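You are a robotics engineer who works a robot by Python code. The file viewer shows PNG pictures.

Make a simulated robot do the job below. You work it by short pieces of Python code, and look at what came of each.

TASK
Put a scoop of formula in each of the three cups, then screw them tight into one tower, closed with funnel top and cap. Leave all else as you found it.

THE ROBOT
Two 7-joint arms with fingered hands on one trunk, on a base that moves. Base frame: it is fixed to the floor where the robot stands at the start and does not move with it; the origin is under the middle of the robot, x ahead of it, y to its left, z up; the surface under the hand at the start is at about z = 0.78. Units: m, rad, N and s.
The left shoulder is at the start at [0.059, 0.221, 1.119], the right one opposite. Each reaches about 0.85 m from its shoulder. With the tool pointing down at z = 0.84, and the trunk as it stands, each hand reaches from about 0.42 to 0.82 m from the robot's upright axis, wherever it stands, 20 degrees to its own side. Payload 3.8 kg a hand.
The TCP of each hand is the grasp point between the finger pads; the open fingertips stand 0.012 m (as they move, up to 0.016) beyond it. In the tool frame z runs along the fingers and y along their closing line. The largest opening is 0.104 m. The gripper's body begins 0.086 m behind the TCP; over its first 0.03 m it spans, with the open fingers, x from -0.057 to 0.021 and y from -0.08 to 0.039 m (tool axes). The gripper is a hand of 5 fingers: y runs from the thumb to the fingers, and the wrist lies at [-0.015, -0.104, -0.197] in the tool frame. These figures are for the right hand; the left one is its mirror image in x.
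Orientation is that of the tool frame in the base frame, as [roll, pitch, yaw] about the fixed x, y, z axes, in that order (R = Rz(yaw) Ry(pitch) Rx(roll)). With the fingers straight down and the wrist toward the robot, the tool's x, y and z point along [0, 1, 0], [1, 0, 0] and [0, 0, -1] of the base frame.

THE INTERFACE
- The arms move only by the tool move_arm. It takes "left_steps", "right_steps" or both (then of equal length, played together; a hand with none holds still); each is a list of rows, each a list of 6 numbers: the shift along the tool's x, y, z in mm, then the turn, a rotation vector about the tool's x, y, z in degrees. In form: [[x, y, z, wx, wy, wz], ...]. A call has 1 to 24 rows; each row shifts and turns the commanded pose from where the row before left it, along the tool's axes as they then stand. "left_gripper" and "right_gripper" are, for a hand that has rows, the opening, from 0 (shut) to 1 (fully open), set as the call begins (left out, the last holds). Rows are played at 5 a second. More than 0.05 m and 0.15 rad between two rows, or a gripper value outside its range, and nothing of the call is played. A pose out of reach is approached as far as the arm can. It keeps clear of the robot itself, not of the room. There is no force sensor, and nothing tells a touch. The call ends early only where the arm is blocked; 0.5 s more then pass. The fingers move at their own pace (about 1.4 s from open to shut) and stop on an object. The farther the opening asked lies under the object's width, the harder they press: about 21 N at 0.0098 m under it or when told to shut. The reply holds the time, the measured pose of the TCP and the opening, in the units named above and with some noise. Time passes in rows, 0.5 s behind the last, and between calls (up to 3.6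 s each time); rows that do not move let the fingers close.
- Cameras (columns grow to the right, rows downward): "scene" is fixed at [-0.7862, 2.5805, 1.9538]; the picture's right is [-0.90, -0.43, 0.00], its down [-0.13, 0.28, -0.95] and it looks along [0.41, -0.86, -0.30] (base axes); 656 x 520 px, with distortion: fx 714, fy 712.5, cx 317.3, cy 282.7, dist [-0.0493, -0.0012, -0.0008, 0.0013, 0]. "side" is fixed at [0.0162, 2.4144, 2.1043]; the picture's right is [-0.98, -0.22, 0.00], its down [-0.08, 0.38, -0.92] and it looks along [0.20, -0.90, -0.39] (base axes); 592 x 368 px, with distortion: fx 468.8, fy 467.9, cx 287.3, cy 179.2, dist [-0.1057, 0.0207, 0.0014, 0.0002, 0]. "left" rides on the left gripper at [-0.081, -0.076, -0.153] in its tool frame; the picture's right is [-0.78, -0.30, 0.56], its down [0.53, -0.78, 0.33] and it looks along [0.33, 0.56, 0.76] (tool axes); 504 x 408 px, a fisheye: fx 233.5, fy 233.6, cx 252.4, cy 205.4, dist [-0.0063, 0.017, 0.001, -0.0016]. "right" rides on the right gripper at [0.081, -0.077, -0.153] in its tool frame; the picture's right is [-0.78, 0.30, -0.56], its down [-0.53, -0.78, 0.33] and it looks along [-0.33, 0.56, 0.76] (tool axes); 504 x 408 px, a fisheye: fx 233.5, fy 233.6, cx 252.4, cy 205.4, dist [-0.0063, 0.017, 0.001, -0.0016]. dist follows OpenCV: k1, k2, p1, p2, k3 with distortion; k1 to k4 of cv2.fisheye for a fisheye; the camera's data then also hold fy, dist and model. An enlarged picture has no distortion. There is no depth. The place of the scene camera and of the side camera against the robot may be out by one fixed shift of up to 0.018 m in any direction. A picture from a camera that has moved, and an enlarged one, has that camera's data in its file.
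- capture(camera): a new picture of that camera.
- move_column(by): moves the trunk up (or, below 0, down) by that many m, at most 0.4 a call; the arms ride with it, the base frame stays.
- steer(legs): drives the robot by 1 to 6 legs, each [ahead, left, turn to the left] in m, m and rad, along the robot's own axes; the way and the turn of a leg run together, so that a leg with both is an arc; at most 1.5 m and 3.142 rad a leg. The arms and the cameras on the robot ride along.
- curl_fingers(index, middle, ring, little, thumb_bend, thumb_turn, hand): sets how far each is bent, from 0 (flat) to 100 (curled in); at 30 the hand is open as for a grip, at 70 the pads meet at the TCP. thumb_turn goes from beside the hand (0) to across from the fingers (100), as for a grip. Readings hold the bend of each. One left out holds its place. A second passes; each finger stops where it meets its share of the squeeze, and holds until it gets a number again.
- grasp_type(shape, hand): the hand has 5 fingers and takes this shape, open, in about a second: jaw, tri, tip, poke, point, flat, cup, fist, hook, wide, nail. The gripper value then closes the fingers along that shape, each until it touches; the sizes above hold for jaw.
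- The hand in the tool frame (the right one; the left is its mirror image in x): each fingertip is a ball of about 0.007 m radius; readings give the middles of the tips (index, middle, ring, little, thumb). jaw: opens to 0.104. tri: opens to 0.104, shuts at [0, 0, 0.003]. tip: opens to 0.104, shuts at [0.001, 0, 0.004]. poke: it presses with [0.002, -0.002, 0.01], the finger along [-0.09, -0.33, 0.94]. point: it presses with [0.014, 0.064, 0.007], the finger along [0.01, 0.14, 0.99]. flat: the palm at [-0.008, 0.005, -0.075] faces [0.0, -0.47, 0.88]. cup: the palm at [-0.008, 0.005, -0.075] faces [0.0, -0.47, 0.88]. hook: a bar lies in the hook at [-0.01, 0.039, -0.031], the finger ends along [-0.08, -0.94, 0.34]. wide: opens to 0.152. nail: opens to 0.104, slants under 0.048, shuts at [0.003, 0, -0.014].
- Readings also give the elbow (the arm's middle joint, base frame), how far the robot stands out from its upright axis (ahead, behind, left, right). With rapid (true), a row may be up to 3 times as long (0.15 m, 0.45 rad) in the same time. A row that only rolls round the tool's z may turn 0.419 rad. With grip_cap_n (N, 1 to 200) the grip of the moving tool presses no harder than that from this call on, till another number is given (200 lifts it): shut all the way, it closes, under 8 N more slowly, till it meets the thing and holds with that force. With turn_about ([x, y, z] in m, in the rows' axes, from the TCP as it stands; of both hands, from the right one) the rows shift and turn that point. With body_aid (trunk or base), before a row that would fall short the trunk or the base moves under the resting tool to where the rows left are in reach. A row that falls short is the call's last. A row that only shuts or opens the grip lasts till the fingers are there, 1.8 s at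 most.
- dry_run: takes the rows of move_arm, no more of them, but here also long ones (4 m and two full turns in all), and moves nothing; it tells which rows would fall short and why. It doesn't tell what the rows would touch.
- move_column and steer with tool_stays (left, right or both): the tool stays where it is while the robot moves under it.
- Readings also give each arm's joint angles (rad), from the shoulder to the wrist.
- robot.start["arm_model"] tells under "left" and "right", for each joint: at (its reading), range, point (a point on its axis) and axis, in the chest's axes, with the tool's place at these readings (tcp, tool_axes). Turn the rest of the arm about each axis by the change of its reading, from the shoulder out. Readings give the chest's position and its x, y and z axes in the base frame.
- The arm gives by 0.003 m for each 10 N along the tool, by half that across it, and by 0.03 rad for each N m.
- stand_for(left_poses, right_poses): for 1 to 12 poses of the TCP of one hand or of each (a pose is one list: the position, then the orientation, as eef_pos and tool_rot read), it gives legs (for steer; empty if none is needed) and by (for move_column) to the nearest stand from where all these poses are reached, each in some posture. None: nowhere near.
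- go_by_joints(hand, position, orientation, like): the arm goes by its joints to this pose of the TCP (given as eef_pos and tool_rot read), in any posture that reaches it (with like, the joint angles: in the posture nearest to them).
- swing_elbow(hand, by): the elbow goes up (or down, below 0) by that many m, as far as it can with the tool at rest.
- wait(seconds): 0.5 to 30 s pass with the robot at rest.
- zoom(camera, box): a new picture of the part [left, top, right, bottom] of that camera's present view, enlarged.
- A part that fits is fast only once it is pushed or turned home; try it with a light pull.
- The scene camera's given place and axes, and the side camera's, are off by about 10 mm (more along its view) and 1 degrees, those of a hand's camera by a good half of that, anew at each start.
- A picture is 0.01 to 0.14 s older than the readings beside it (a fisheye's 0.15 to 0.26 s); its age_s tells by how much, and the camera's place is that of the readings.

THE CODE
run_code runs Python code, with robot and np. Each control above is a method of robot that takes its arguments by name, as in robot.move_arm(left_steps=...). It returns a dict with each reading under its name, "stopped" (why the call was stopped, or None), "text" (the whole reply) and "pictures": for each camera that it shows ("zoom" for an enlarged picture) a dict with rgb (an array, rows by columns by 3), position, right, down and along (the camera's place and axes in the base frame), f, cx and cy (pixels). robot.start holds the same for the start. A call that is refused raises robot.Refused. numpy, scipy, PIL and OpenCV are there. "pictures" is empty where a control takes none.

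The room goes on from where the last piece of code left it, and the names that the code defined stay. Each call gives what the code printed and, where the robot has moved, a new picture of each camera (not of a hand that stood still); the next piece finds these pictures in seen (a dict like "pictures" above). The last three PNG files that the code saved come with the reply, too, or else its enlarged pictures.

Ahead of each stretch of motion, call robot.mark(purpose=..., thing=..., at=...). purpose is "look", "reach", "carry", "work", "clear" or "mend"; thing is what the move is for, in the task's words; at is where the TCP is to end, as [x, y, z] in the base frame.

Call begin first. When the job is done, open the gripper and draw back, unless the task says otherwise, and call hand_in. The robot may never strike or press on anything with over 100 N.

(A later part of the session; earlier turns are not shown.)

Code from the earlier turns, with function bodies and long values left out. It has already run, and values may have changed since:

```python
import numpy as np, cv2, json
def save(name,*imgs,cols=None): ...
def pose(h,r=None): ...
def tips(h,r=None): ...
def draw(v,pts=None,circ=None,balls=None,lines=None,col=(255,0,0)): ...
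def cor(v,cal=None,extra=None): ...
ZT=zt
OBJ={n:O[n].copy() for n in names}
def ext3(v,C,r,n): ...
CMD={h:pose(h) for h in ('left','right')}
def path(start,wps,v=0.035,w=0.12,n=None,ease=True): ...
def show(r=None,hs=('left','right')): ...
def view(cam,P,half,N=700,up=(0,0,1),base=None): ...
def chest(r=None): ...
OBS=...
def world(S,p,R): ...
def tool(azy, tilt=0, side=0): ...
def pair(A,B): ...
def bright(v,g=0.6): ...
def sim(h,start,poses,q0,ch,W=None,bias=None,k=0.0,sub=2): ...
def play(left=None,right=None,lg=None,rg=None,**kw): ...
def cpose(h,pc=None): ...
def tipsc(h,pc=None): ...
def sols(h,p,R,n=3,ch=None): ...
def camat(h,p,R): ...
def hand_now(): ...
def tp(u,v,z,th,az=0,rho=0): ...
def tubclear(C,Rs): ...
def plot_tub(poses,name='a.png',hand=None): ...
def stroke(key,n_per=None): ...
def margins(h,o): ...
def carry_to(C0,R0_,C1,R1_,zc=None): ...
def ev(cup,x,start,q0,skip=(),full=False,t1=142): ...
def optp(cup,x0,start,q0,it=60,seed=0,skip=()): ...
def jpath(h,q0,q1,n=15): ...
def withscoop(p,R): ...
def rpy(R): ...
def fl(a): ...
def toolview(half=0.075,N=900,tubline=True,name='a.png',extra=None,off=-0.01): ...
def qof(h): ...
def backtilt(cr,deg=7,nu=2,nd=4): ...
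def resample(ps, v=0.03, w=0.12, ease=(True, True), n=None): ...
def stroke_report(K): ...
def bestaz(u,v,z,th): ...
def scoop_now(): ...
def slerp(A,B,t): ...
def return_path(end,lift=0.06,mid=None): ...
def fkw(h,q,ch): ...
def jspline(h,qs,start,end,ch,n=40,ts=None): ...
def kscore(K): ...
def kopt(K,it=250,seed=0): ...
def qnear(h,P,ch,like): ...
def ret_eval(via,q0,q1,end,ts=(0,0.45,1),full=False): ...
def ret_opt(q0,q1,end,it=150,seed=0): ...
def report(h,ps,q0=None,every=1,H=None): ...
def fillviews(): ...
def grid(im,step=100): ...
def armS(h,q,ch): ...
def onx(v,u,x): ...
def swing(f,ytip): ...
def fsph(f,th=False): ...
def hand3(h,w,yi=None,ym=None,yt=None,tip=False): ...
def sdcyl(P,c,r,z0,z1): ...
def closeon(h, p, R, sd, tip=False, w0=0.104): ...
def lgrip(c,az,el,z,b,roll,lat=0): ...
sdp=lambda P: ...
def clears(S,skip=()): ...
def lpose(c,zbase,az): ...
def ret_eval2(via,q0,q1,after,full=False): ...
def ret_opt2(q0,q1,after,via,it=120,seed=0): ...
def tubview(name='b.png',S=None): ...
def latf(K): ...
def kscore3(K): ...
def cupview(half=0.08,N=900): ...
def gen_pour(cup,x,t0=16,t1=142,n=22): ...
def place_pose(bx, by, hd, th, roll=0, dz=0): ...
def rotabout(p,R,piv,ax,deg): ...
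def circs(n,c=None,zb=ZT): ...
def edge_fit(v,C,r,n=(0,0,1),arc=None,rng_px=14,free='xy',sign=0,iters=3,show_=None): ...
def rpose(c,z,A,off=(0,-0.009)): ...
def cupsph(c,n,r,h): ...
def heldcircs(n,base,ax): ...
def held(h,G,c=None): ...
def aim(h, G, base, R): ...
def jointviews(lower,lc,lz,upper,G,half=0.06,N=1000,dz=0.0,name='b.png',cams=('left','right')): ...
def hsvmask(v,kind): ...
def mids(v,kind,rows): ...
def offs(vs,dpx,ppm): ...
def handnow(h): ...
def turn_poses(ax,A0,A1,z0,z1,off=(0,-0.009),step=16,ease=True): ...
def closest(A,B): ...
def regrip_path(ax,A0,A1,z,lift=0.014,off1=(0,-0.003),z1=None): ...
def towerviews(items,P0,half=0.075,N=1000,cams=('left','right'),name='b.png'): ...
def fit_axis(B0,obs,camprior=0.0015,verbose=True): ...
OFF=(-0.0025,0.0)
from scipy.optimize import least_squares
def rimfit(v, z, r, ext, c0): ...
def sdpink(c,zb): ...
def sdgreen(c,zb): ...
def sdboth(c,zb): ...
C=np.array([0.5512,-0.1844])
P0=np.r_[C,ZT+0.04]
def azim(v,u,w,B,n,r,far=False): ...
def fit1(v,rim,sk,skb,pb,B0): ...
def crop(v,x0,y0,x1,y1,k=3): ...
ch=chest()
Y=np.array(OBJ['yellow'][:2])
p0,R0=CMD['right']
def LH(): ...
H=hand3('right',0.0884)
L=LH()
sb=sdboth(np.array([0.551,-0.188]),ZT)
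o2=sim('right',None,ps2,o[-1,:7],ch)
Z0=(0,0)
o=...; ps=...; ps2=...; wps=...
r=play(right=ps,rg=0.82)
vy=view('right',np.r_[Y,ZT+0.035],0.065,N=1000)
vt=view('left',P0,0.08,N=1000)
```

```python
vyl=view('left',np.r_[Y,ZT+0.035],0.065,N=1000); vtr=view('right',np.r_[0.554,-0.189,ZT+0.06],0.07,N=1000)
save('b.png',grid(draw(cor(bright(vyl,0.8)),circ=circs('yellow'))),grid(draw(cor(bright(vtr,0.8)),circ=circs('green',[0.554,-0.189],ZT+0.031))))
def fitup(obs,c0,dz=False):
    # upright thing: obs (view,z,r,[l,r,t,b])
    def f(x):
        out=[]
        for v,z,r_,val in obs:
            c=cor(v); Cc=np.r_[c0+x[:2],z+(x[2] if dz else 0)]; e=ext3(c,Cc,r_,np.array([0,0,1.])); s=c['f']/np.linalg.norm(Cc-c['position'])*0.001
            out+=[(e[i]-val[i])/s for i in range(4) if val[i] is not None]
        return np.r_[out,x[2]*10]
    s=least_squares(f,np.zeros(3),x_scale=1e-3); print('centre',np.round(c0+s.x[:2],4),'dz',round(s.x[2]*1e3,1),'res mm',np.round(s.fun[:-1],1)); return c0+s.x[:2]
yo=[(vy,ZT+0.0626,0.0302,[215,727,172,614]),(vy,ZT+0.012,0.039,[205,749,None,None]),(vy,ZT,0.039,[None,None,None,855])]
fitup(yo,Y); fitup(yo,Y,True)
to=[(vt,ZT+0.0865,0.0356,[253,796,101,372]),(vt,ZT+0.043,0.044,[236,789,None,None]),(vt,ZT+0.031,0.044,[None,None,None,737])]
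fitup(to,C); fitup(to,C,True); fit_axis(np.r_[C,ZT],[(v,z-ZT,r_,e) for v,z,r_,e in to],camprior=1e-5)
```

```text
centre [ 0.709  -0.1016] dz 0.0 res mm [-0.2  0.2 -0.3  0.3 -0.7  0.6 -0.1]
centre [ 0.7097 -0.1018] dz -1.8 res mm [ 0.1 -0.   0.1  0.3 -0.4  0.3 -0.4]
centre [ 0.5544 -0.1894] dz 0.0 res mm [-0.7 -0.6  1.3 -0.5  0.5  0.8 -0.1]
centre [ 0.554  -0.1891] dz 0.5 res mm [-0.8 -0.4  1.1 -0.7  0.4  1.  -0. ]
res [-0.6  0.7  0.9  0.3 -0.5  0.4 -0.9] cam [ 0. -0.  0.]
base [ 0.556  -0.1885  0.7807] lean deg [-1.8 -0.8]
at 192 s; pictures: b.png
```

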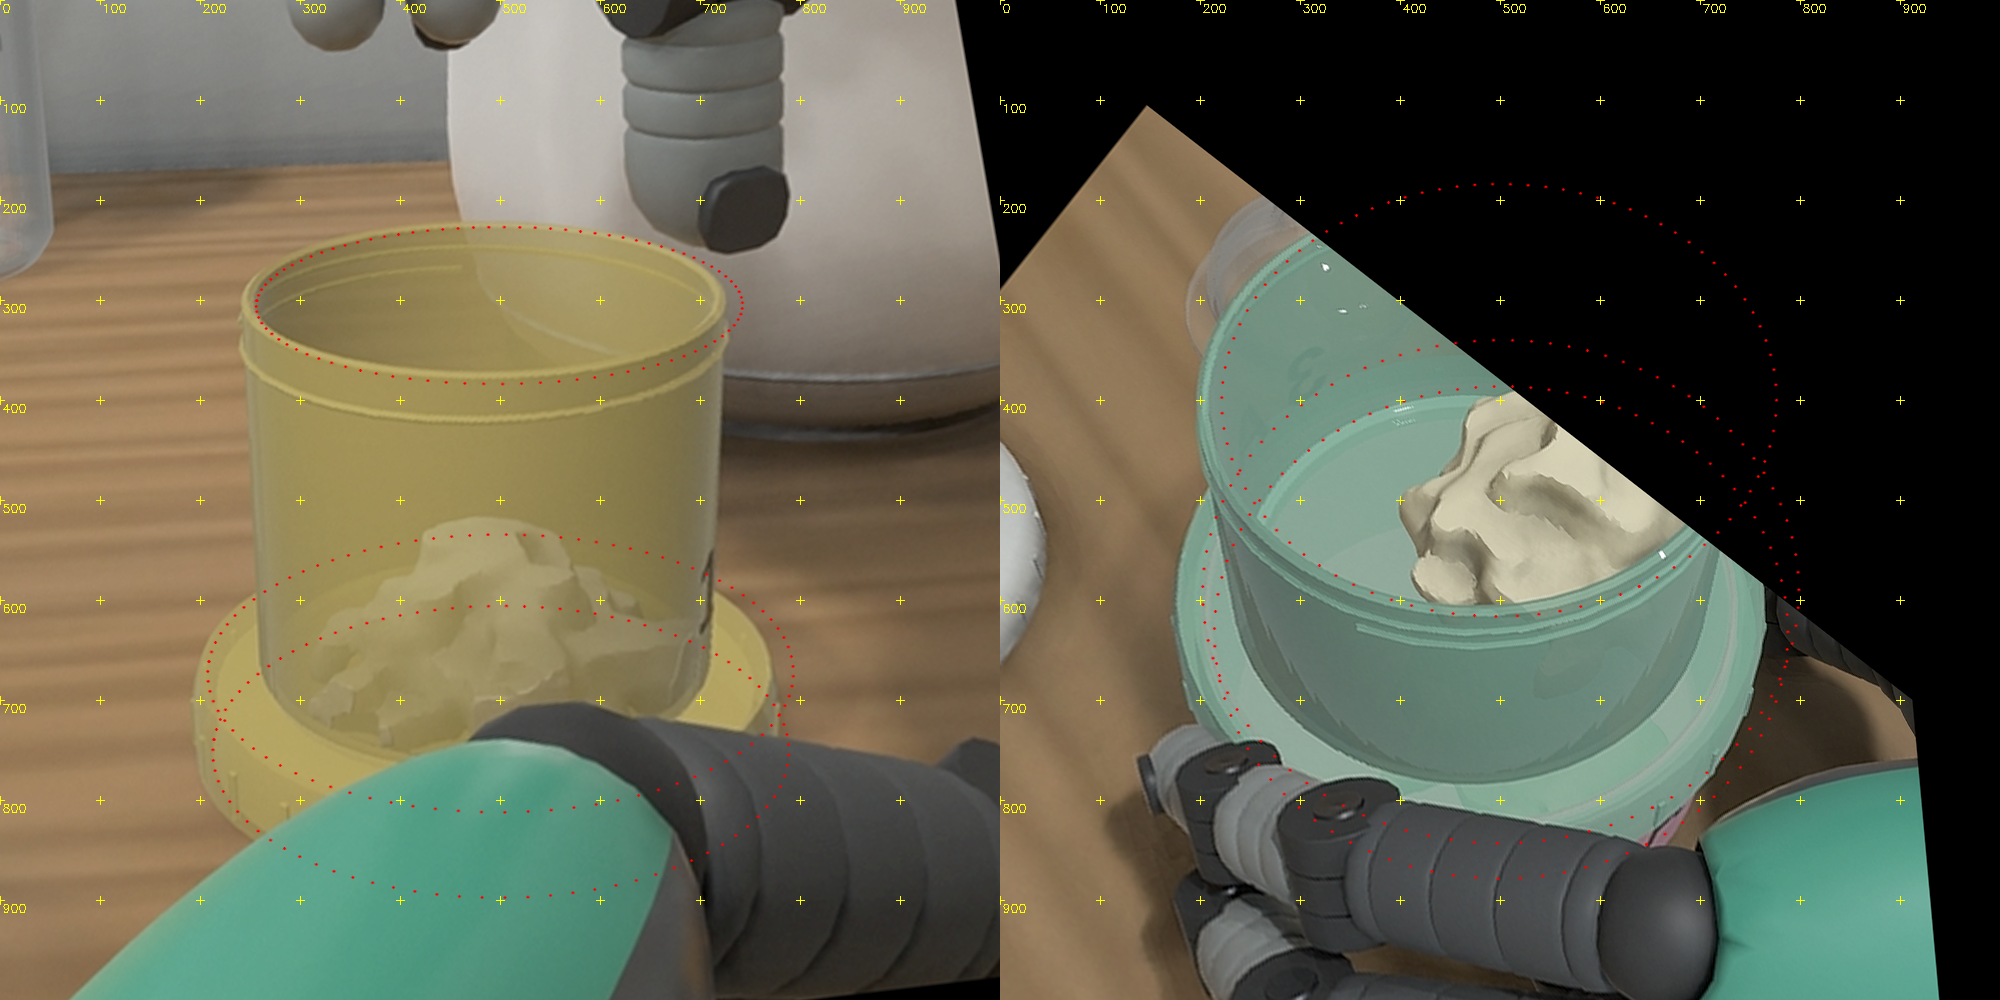

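```python
Y=np.array([0.708,-0.1016]); OBJ['yellow'][0:2]=list(Y)
ps=path(CMD['right'],[rpose(Y+[0.001,0.002],0.86,25,Z0),rpose(Y+[0.001,0.002],0.8335,25,Z0)],v=0.02)
r=play(right=ps); show(r,('right',))
vy=view('right',np.r_[Y,ZT+0.035],0.065,N=1000); vyl=view('left',np.r_[Y,ZT+0.035],0.065,N=1000)
T=tips('right')[[0,1,4]]
save('b.png',grid(draw(cor(bright(vyl,0.8)),circ=circs('yellow'),balls=[(t,0.007) for t in T])),grid(draw(cor(bright(vy,0.8)),circ=circs('yellow'),balls=[(t,0.007) for t in T])))
```

```text
t 193.6 stopped None chest [0.0981, -0.2098, 1.2311]
right [ 0.7079 -0.1032  0.8347] err mm [-1.1 -3.6  1.2] deg [-0.3 -0.   0.1] w 0.0872 bend [37.0, 37.0, 95.0, 96.0, 37.0, 98.0] q [1.29, -0.065, -1.66, 0.822, 0.937, -0.749, 0.702] elbow [0.4039, -0.3897, 1.1271]
at 194 s; pictures: scene, right, side, b.png
```

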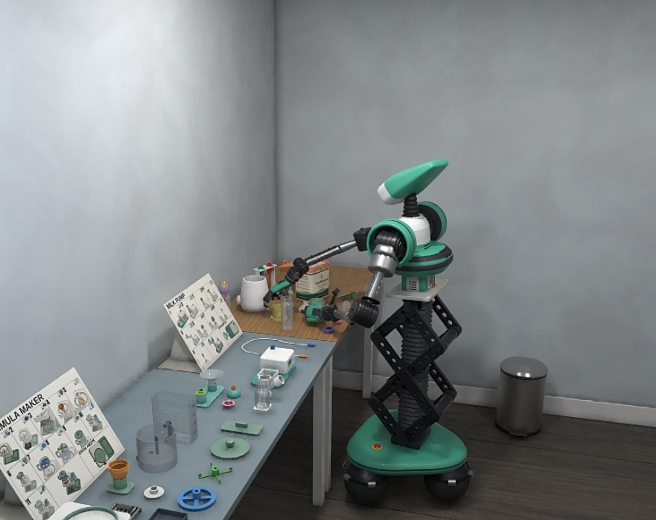

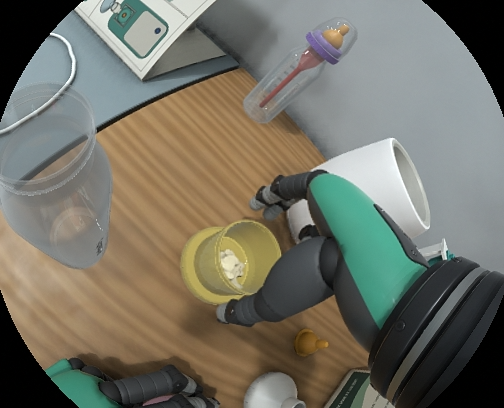

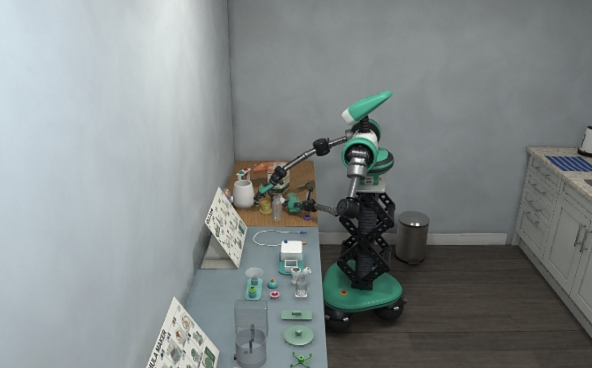

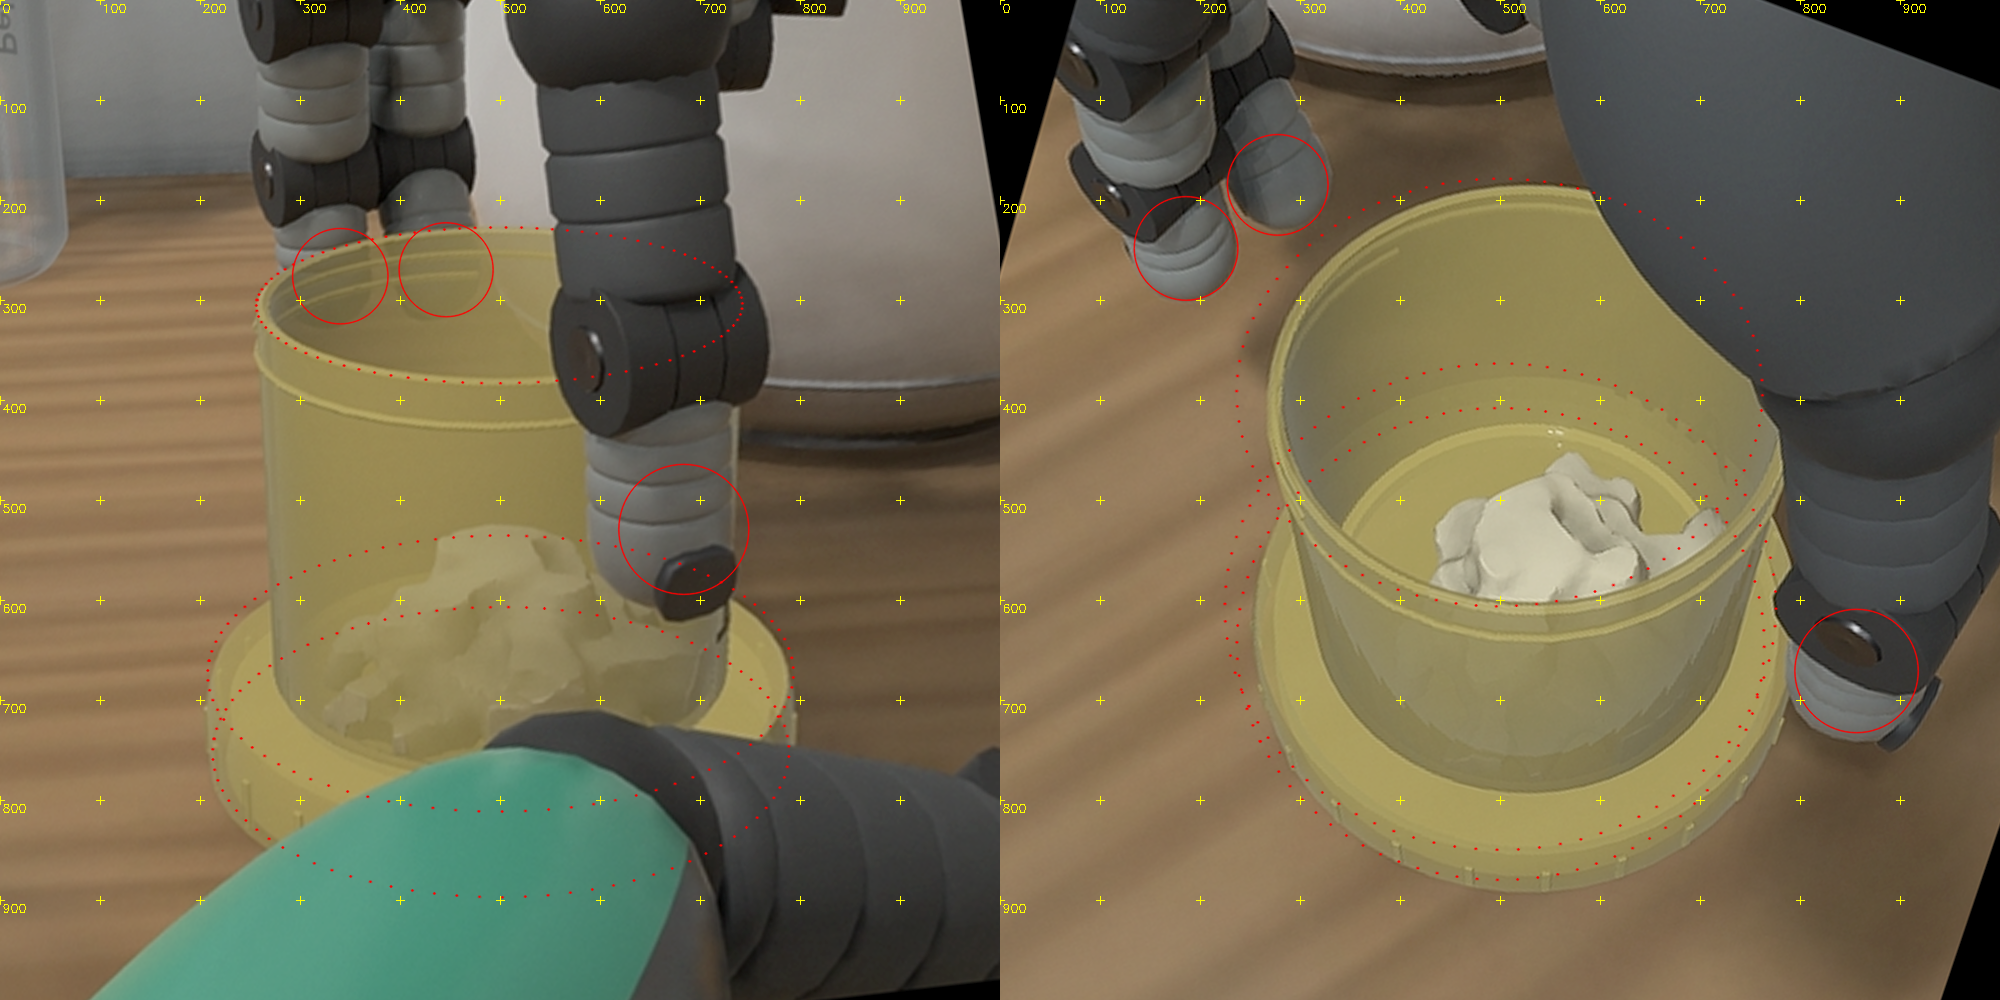

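```python
r=play(right=[CMD['right']],rg=0.46); show(r,('right',)); print(r['right_fingertips'])
vy=view('right',np.r_[Y,ZT+0.035],0.065,N=1000); vyl=view('left',np.r_[Y,ZT+0.035],0.065,N=1000)
T=tips('right')[[0,1,4]]
save('b.png',grid(draw(cor(bright(vyl,0.8)),circ=circs('yellow'),balls=[(t,0.007) for t in T])),grid(draw(cor(bright(vy,0.8)),circ=circs('yellow'),balls=[(t,0.007) for t in T])))
```

```text
t 195.1 stopped None chest [0.0981, -0.2098, 1.2311]
right [ 0.7087 -0.1011  0.8337] err mm [-0.3 -1.5  0.2] deg [-0.3  0.  -0. ] w 0.0504 bend [51.0, 51.0, 98.0, 99.0, 52.0, 100.0] q [1.288, -0.068, -1.66, 0.819, 0.935, -0.747, 0.702] elbow [0.4039, -0.3897, 1.1271]
[[0.0089, 0.0317, 0.0035], [-0.0078, 0.032, 0.0044], [-0.0244, -0.0079, -0.0605], [-0.0364, -0.0071, -0.0663], [0.0, -0.0361, 0.0033]]
at 195 s; pictures: scene, right, side, b.png
```

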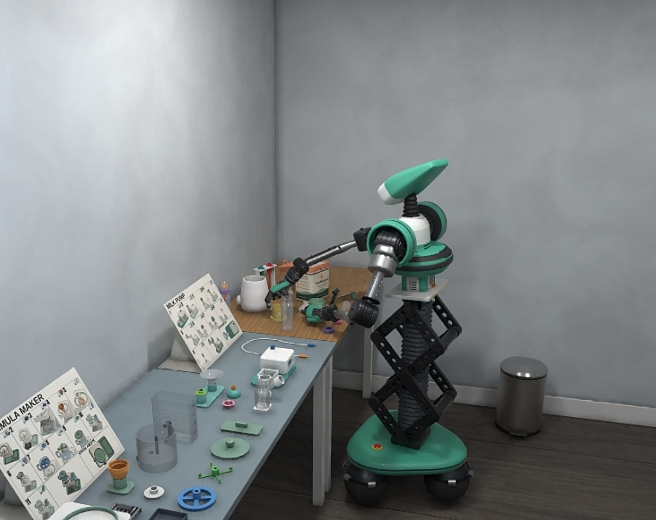

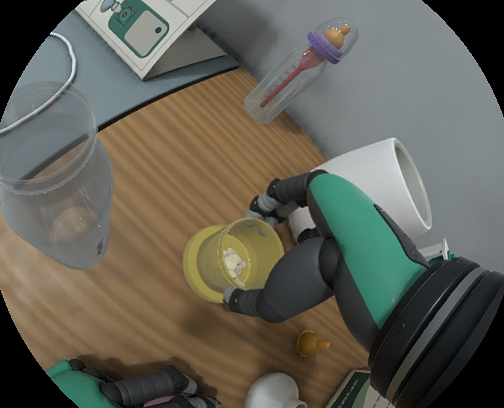

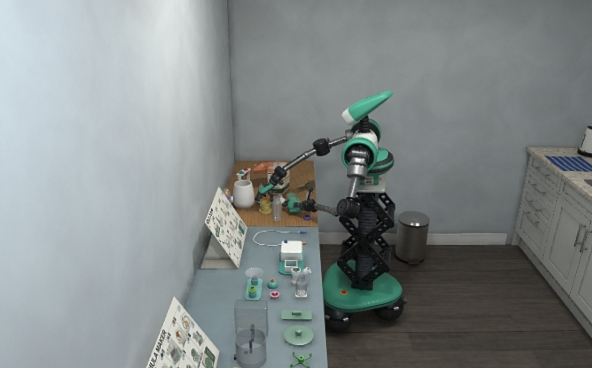

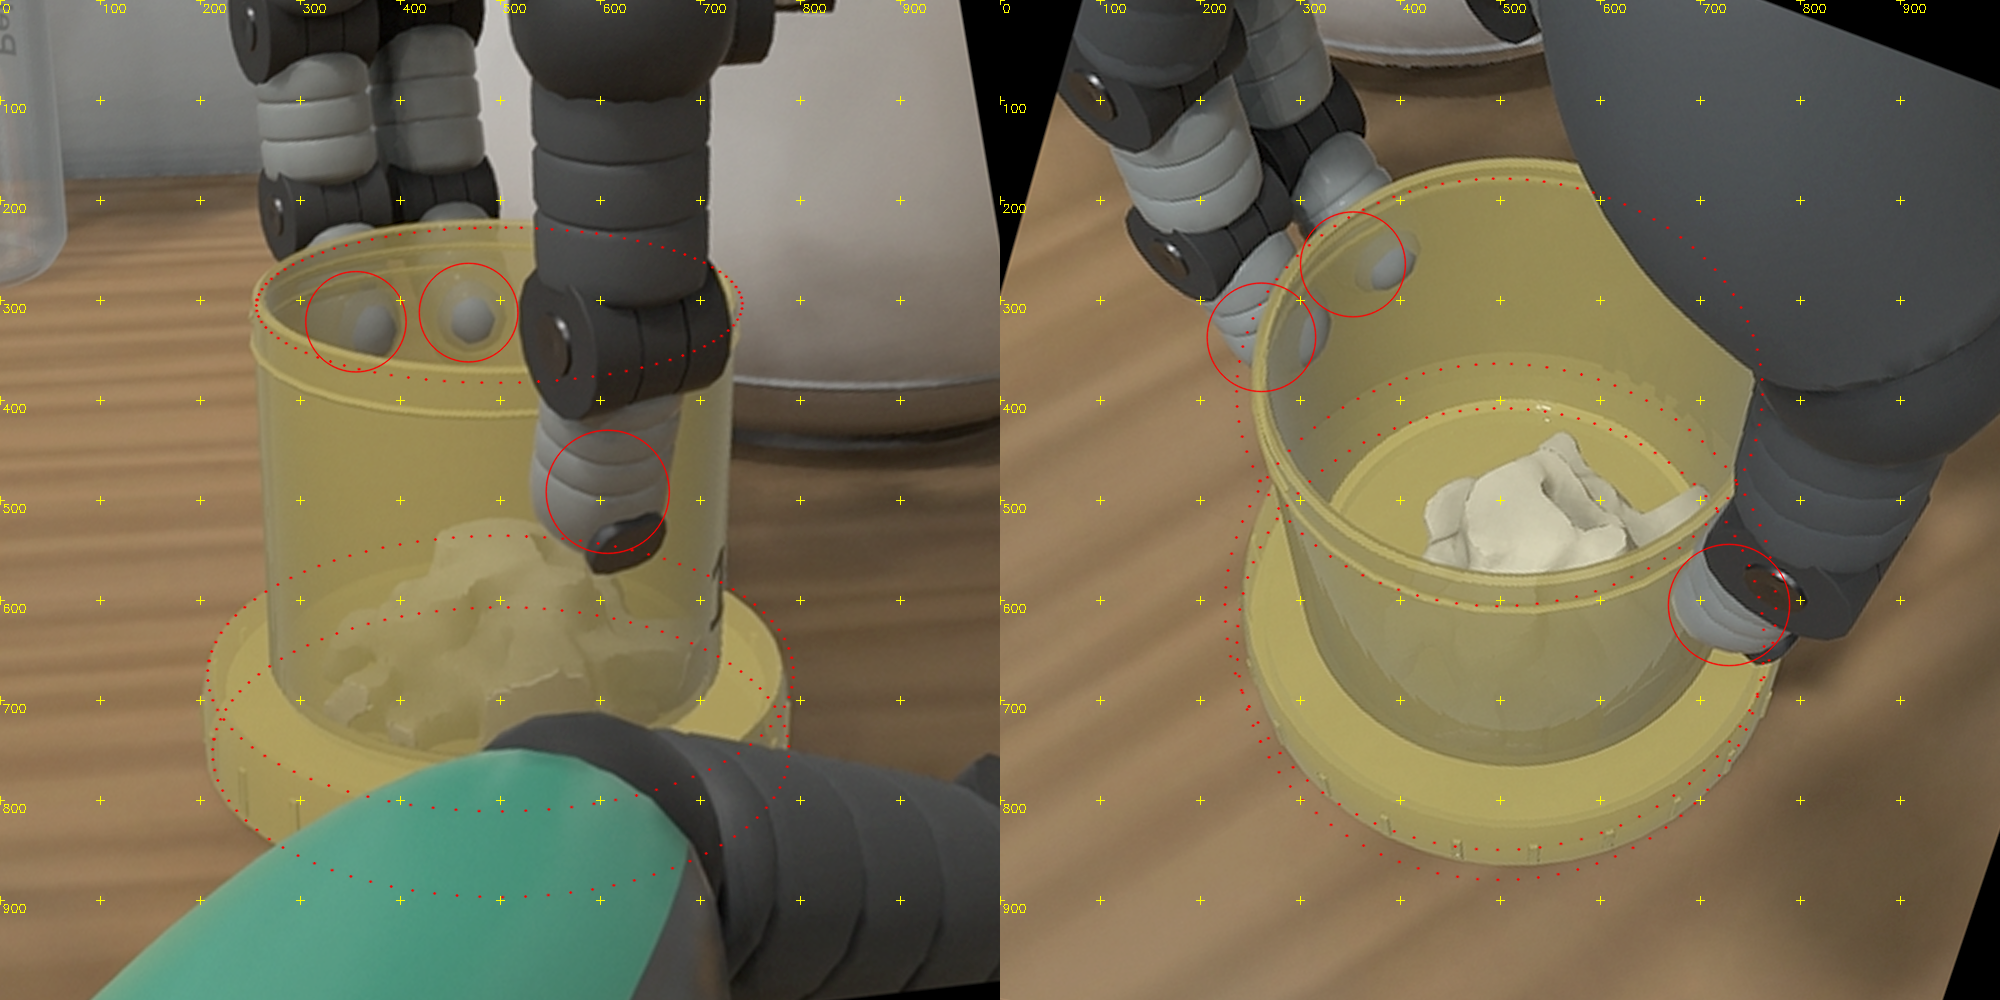

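```python
OBS.pop('yellow',None)
YEL={'p':np.array([0,-0.002,0.0537]),'n':np.array([0,0,-1.])}; OFFY=(0,-0.002)
C2=np.array([0.5545,-0.1893]); ZG=ZT+0.031
ps=path(CMD['right'],[rpose(Y+[-0.002,0.0],0.872,32,OFFY),rpose([0.675,-0.122],0.925,52,OFFY),rpose([0.61,-0.158],0.944,85,OFFY),rpose(C2+[0.012,0.008],0.938,112,OFFY),rpose(C2+[0.001,0.0015],0.9235,125,OFFY)],v=0.03,w=0.14)
o=sim('right',None,ps,qof('right'),ch); L=LH(); sb=sdboth(C2,ZT); Hc=handnow('right')
for a,oo,m in zip(ps,o,margins('right',o)):
    W=world(Hc,*a); K=cupsph(a[0]+a[1]@YEL['p'],[0,0,1.],0.039,0.02)
    print(np.round(a[0],3),clears(W)[:1],'L',round(pair(W,L)*1e3),'cup',clears(K)[:1],round(pair(K,L)*1e3),round((sb(K[:,:3])-K[:,3]).min()*1e3),round(m.min(),2))
robot.mark(purpose='carry',thing='yellow cup onto the green cup',at=[0.5545,-0.1893,0.915])
r=play(right=ps); show(r)
vs=jointviews('green',C2,ZG,'yellow',YEL)
```

```text
[ 0.709 -0.1    0.846] [('warmer', 32)] L 62 cup [('table', 12)] 65 93 0.35
[ 0.708 -0.1    0.869] [('warmer', 35)] L 71 cup [('table', 35)] 62 92 0.39
[ 0.702 -0.105  0.894] [('warmer', 45)] L 81 cup [('table', 60)] 57 87 0.45
[ 0.687 -0.114  0.915] [('warmer', 60)] L 85 cup [('bottle', 64)] 53 77 0.54
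[ 0.673 -0.123  0.927] [('bottle', 73)] L 87 cup [('bottle', 65)] 48 62 0.6
[ 0.657 -0.131  0.934] [('bottle', 66)] L 88 cup [('bottle', 66)] 41 47 0.66
[ 0.641 -0.14   0.939] [('bottle', 64)] L 91 cup [('bottle', 70)] 37 34 0.7
[ 0.625 -0.148  0.943] [('bottle', 67)] L 81 cup [('bottle', 76)] 34 25 0.74
[ 0.61  -0.156  0.944] [('bottle', 69)] L 71 cup [('bottle', 83)] 31 24 0.76
[ 0.596 -0.163  0.943] [('bottle', 75)] L 64 cup [('funnel', 88)] 28 23 0.77
[ 0.582 -0.17   0.942] [('bottle', 84)] L 60 cup [('teat1', 88)] 27 22 0.78
[ 0.571 -0.177  0.94 ] [('bottle', 95)] L 60 cup [('teat1', 80)] 26 19 0.78
[ 0.562 -0.182  0.935] [('bottle', 106)] L 57 cup [('teat1', 73)] 26 15 0.73
[ 0.556 -0.185  0.928] [('teat1', 107)] L 53 cup [('teat1', 65)] 24 8 0.67
[ 0.554 -0.186  0.924] [('teat1', 103)] L 51 cup [('teat1', 61)] 22 3 0.64
t 198.8 stopped None chest [0.0974, -0.2101, 1.2298]
left [ 0.5522 -0.1819  0.8025] err mm [ 0. -1.  1.] deg [-0.1  0.2  0.3] w 0.0796 bend [36.0, 41.0, 100.0, 100.0, 41.0, 99.0] q [0.113, 0.691, -0.827, 1.798, -0.637, -0.264, 2.3] elbow [0.1806, 0.1788, 0.9894]
right [ 0.5527 -0.1876  0.9245] err mm [-1.7 -1.4  1. ] deg [ 0.   0.2 -0.2] w 0.0512 bend [51.0, 51.0, 100.0, 100.0, 49.0, 100.0] q [1.311, 0.333, -1.401, 1.286, 1.89, -1.368, -1.344] elbow [0.4018, -0.5042, 1.1419]
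held base [ 0.5548 -0.1896  0.8715]
at 199 s; pictures: scene, right, side, b.png
```

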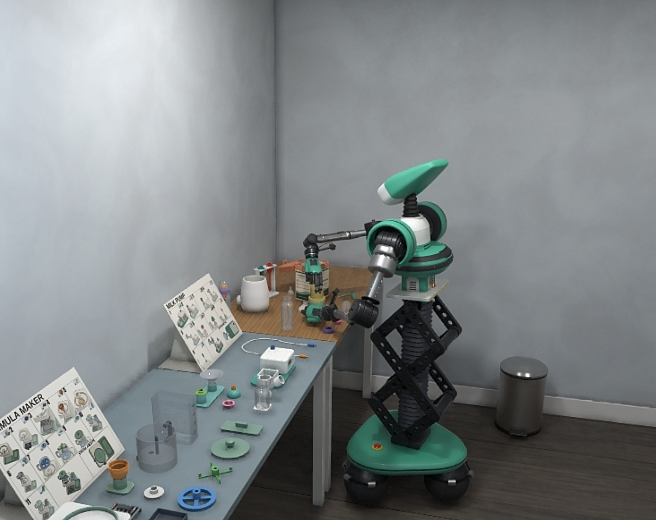

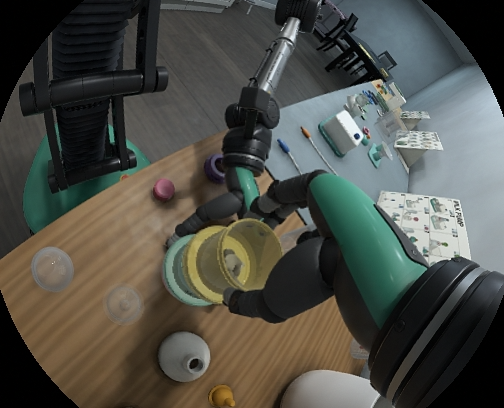

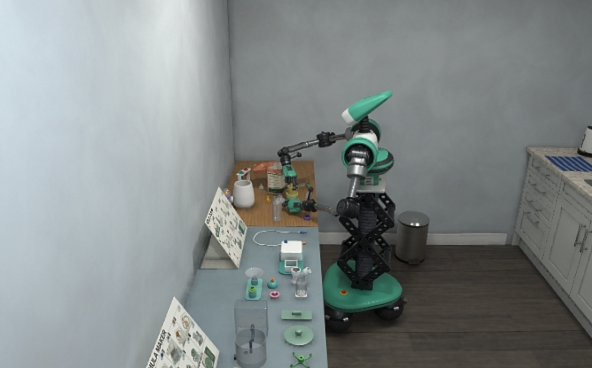

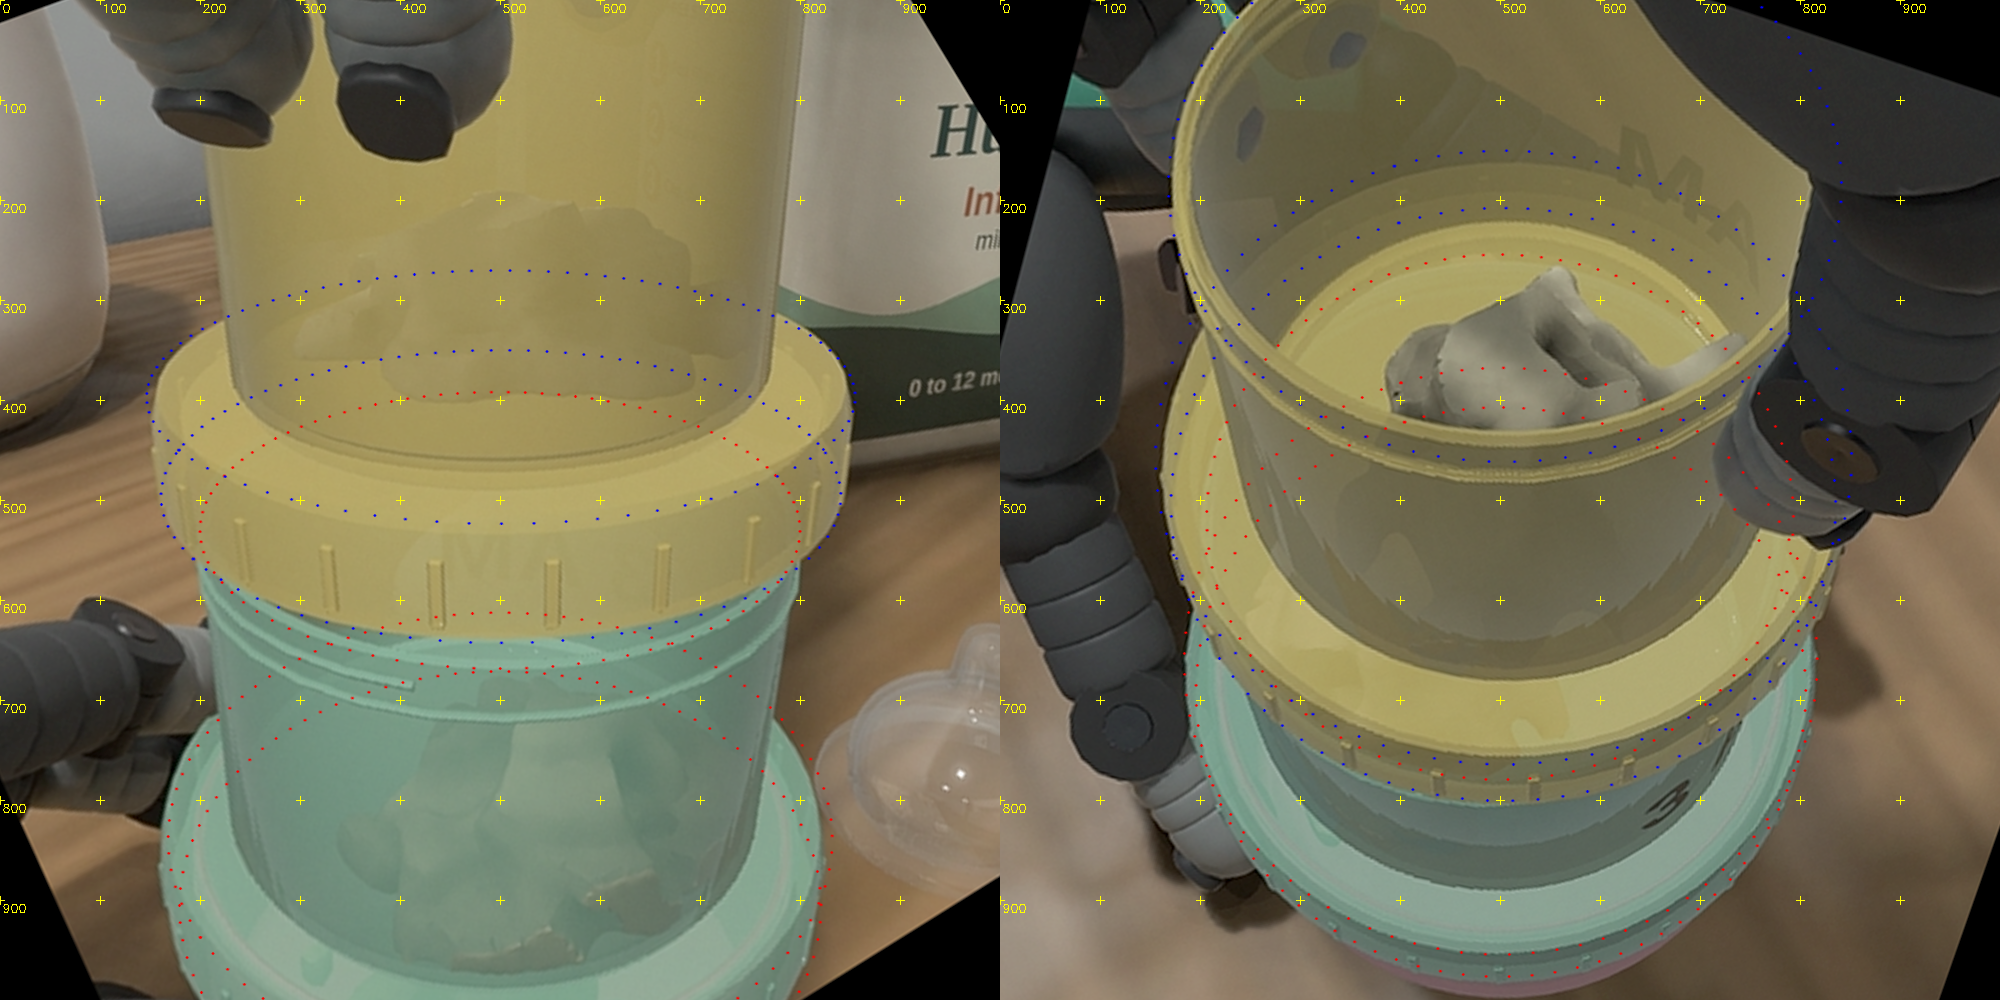

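```python
p,R=CMD['right']
ps=[(p-[0,0,d],R) for d in (0.004,0.008,0.011,0.0125)]
r=play(right=ps); show(r,('right',)); print(r['right_fingertips'])
vsY0=jointviews('green',C2,ZG,'yellow',YEL)
```

```text
t 199.9 stopped None chest [0.0973, -0.21, 1.2298]
right [ 0.5526 -0.1879  0.9148] err mm [-1.8 -1.7  3.8] deg [ 0.   0.2 -0.2] w 0.0514 bend [51.0, 51.0, 100.0, 100.0, 49.0, 100.0] q [1.293, 0.328, -1.405, 1.274, 1.88, -1.358, -1.358] elbow [0.4011, -0.5038, 1.1386]
[[0.0075, 0.0323, 0.0044], [-0.0089, 0.0326, 0.0043], [-0.0254, -0.004, -0.0663], [-0.037, -0.0058, -0.0695], [0.0, -0.0366, 0.0032]]
held base [ 0.5543 -0.1871  0.8614]
at 200 s; pictures: scene, right, side, b.png
```

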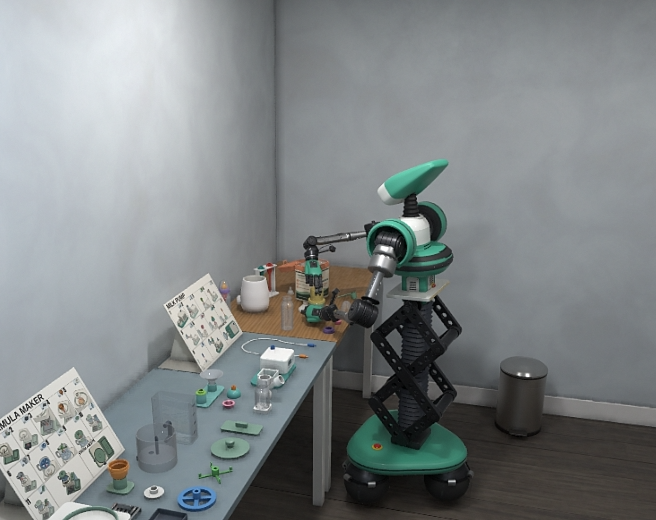

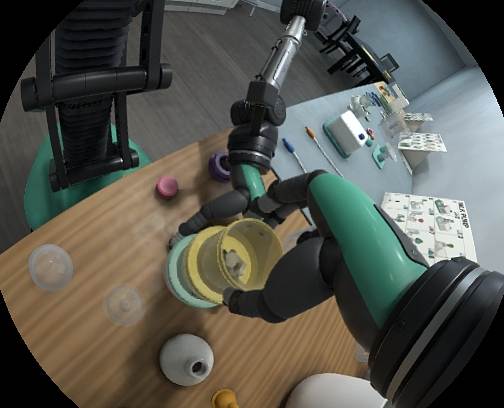

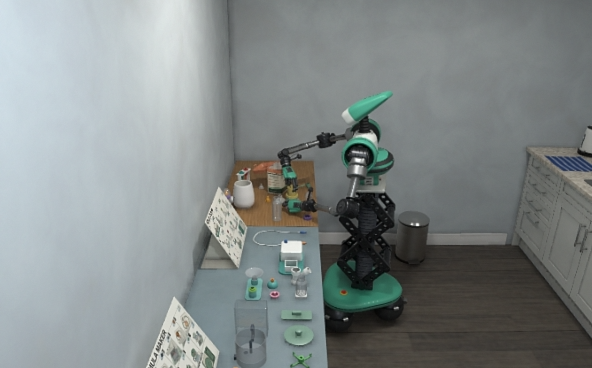

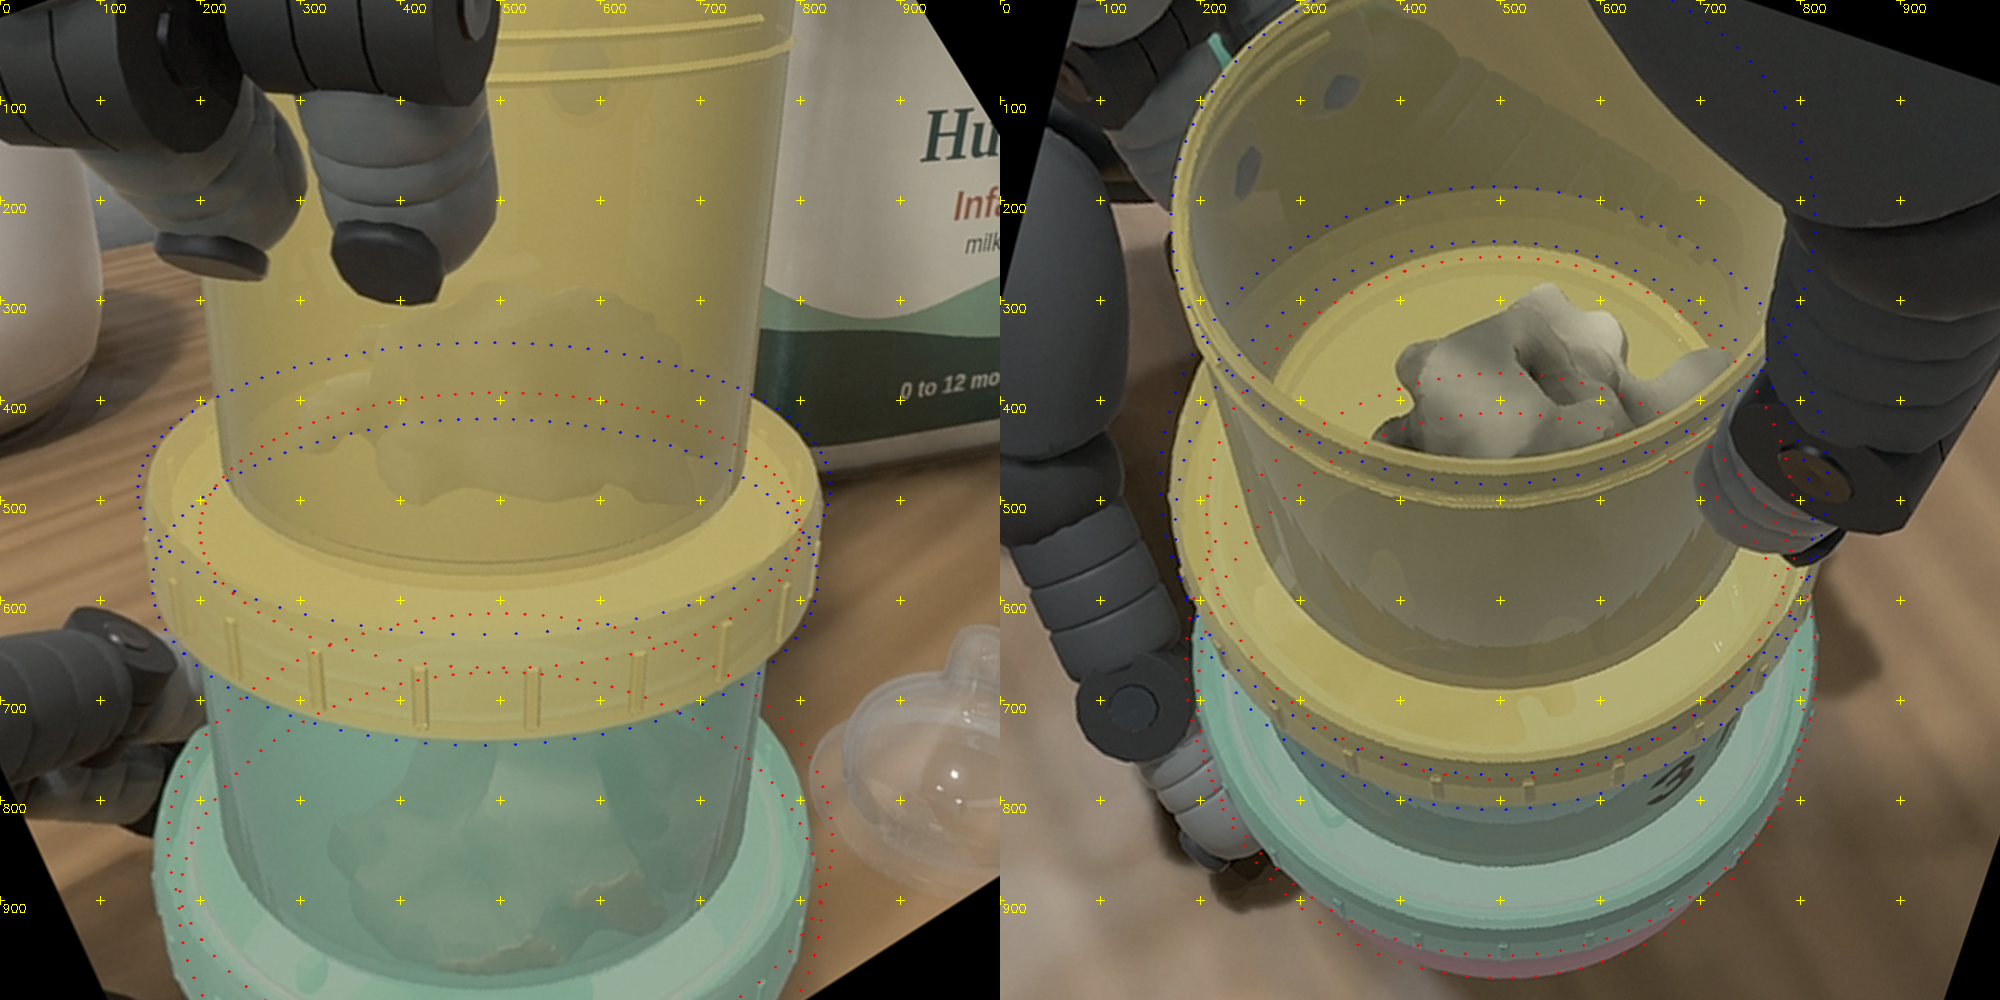

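```python
CC=np.array([0.5553,-0.1875])
robot.mark(purpose='work',thing='screw the yellow cup onto the green cup',at=[0.554,-0.188,0.913])
ps=turn_poses(CC,125,-28,0.911,0.9104,OFFY,step=8.2)
o=sim('right',None,ps,qof('right'),ch); print(margins('right',o).min())
r=play(right=ps); show(r); print(r['right_fingertips'])
vsY1=jointviews('green',C2,ZG,'yellow',YEL)
```

```text
0.15920850300813671
t 204.3 stopped None chest [0.0962, -0.2099, 1.2312]
left [ 0.5511 -0.1824  0.8002] err mm [-1.1 -1.5 -1.3] deg [-0.2  0.7  0.2] w 0.0799 bend [36.0, 41.0, 100.0, 100.0, 41.0, 99.0] q [0.117, 0.691, -0.833, 1.789, -0.63, -0.26, 2.3] elbow [0.1807, 0.1768, 0.9924]
right [ 0.5571 -0.1903  0.9135] err mm [ 0.  -1.9  3.1] deg [ 0.  -0.2  0.2] w 0.0519 bend [51.0, 51.0, 100.0, 100.0, 49.0, 100.0] q [1.131, 0.236, -1.431, 1.756, 0.459, -1.859, 1.801] elbow [0.3886, -0.4782, 1.0957]
[[0.0084, 0.0306, 0.004], [-0.0078, 0.0311, 0.0045], [-0.0254, -0.004, -0.0663], [-0.037, -0.0058, -0.0695], [0.0, -0.0366, 0.0032]]
held base [ 0.5544 -0.1916  0.8602]
at 204 s; pictures: scene, right, side, b.png
```

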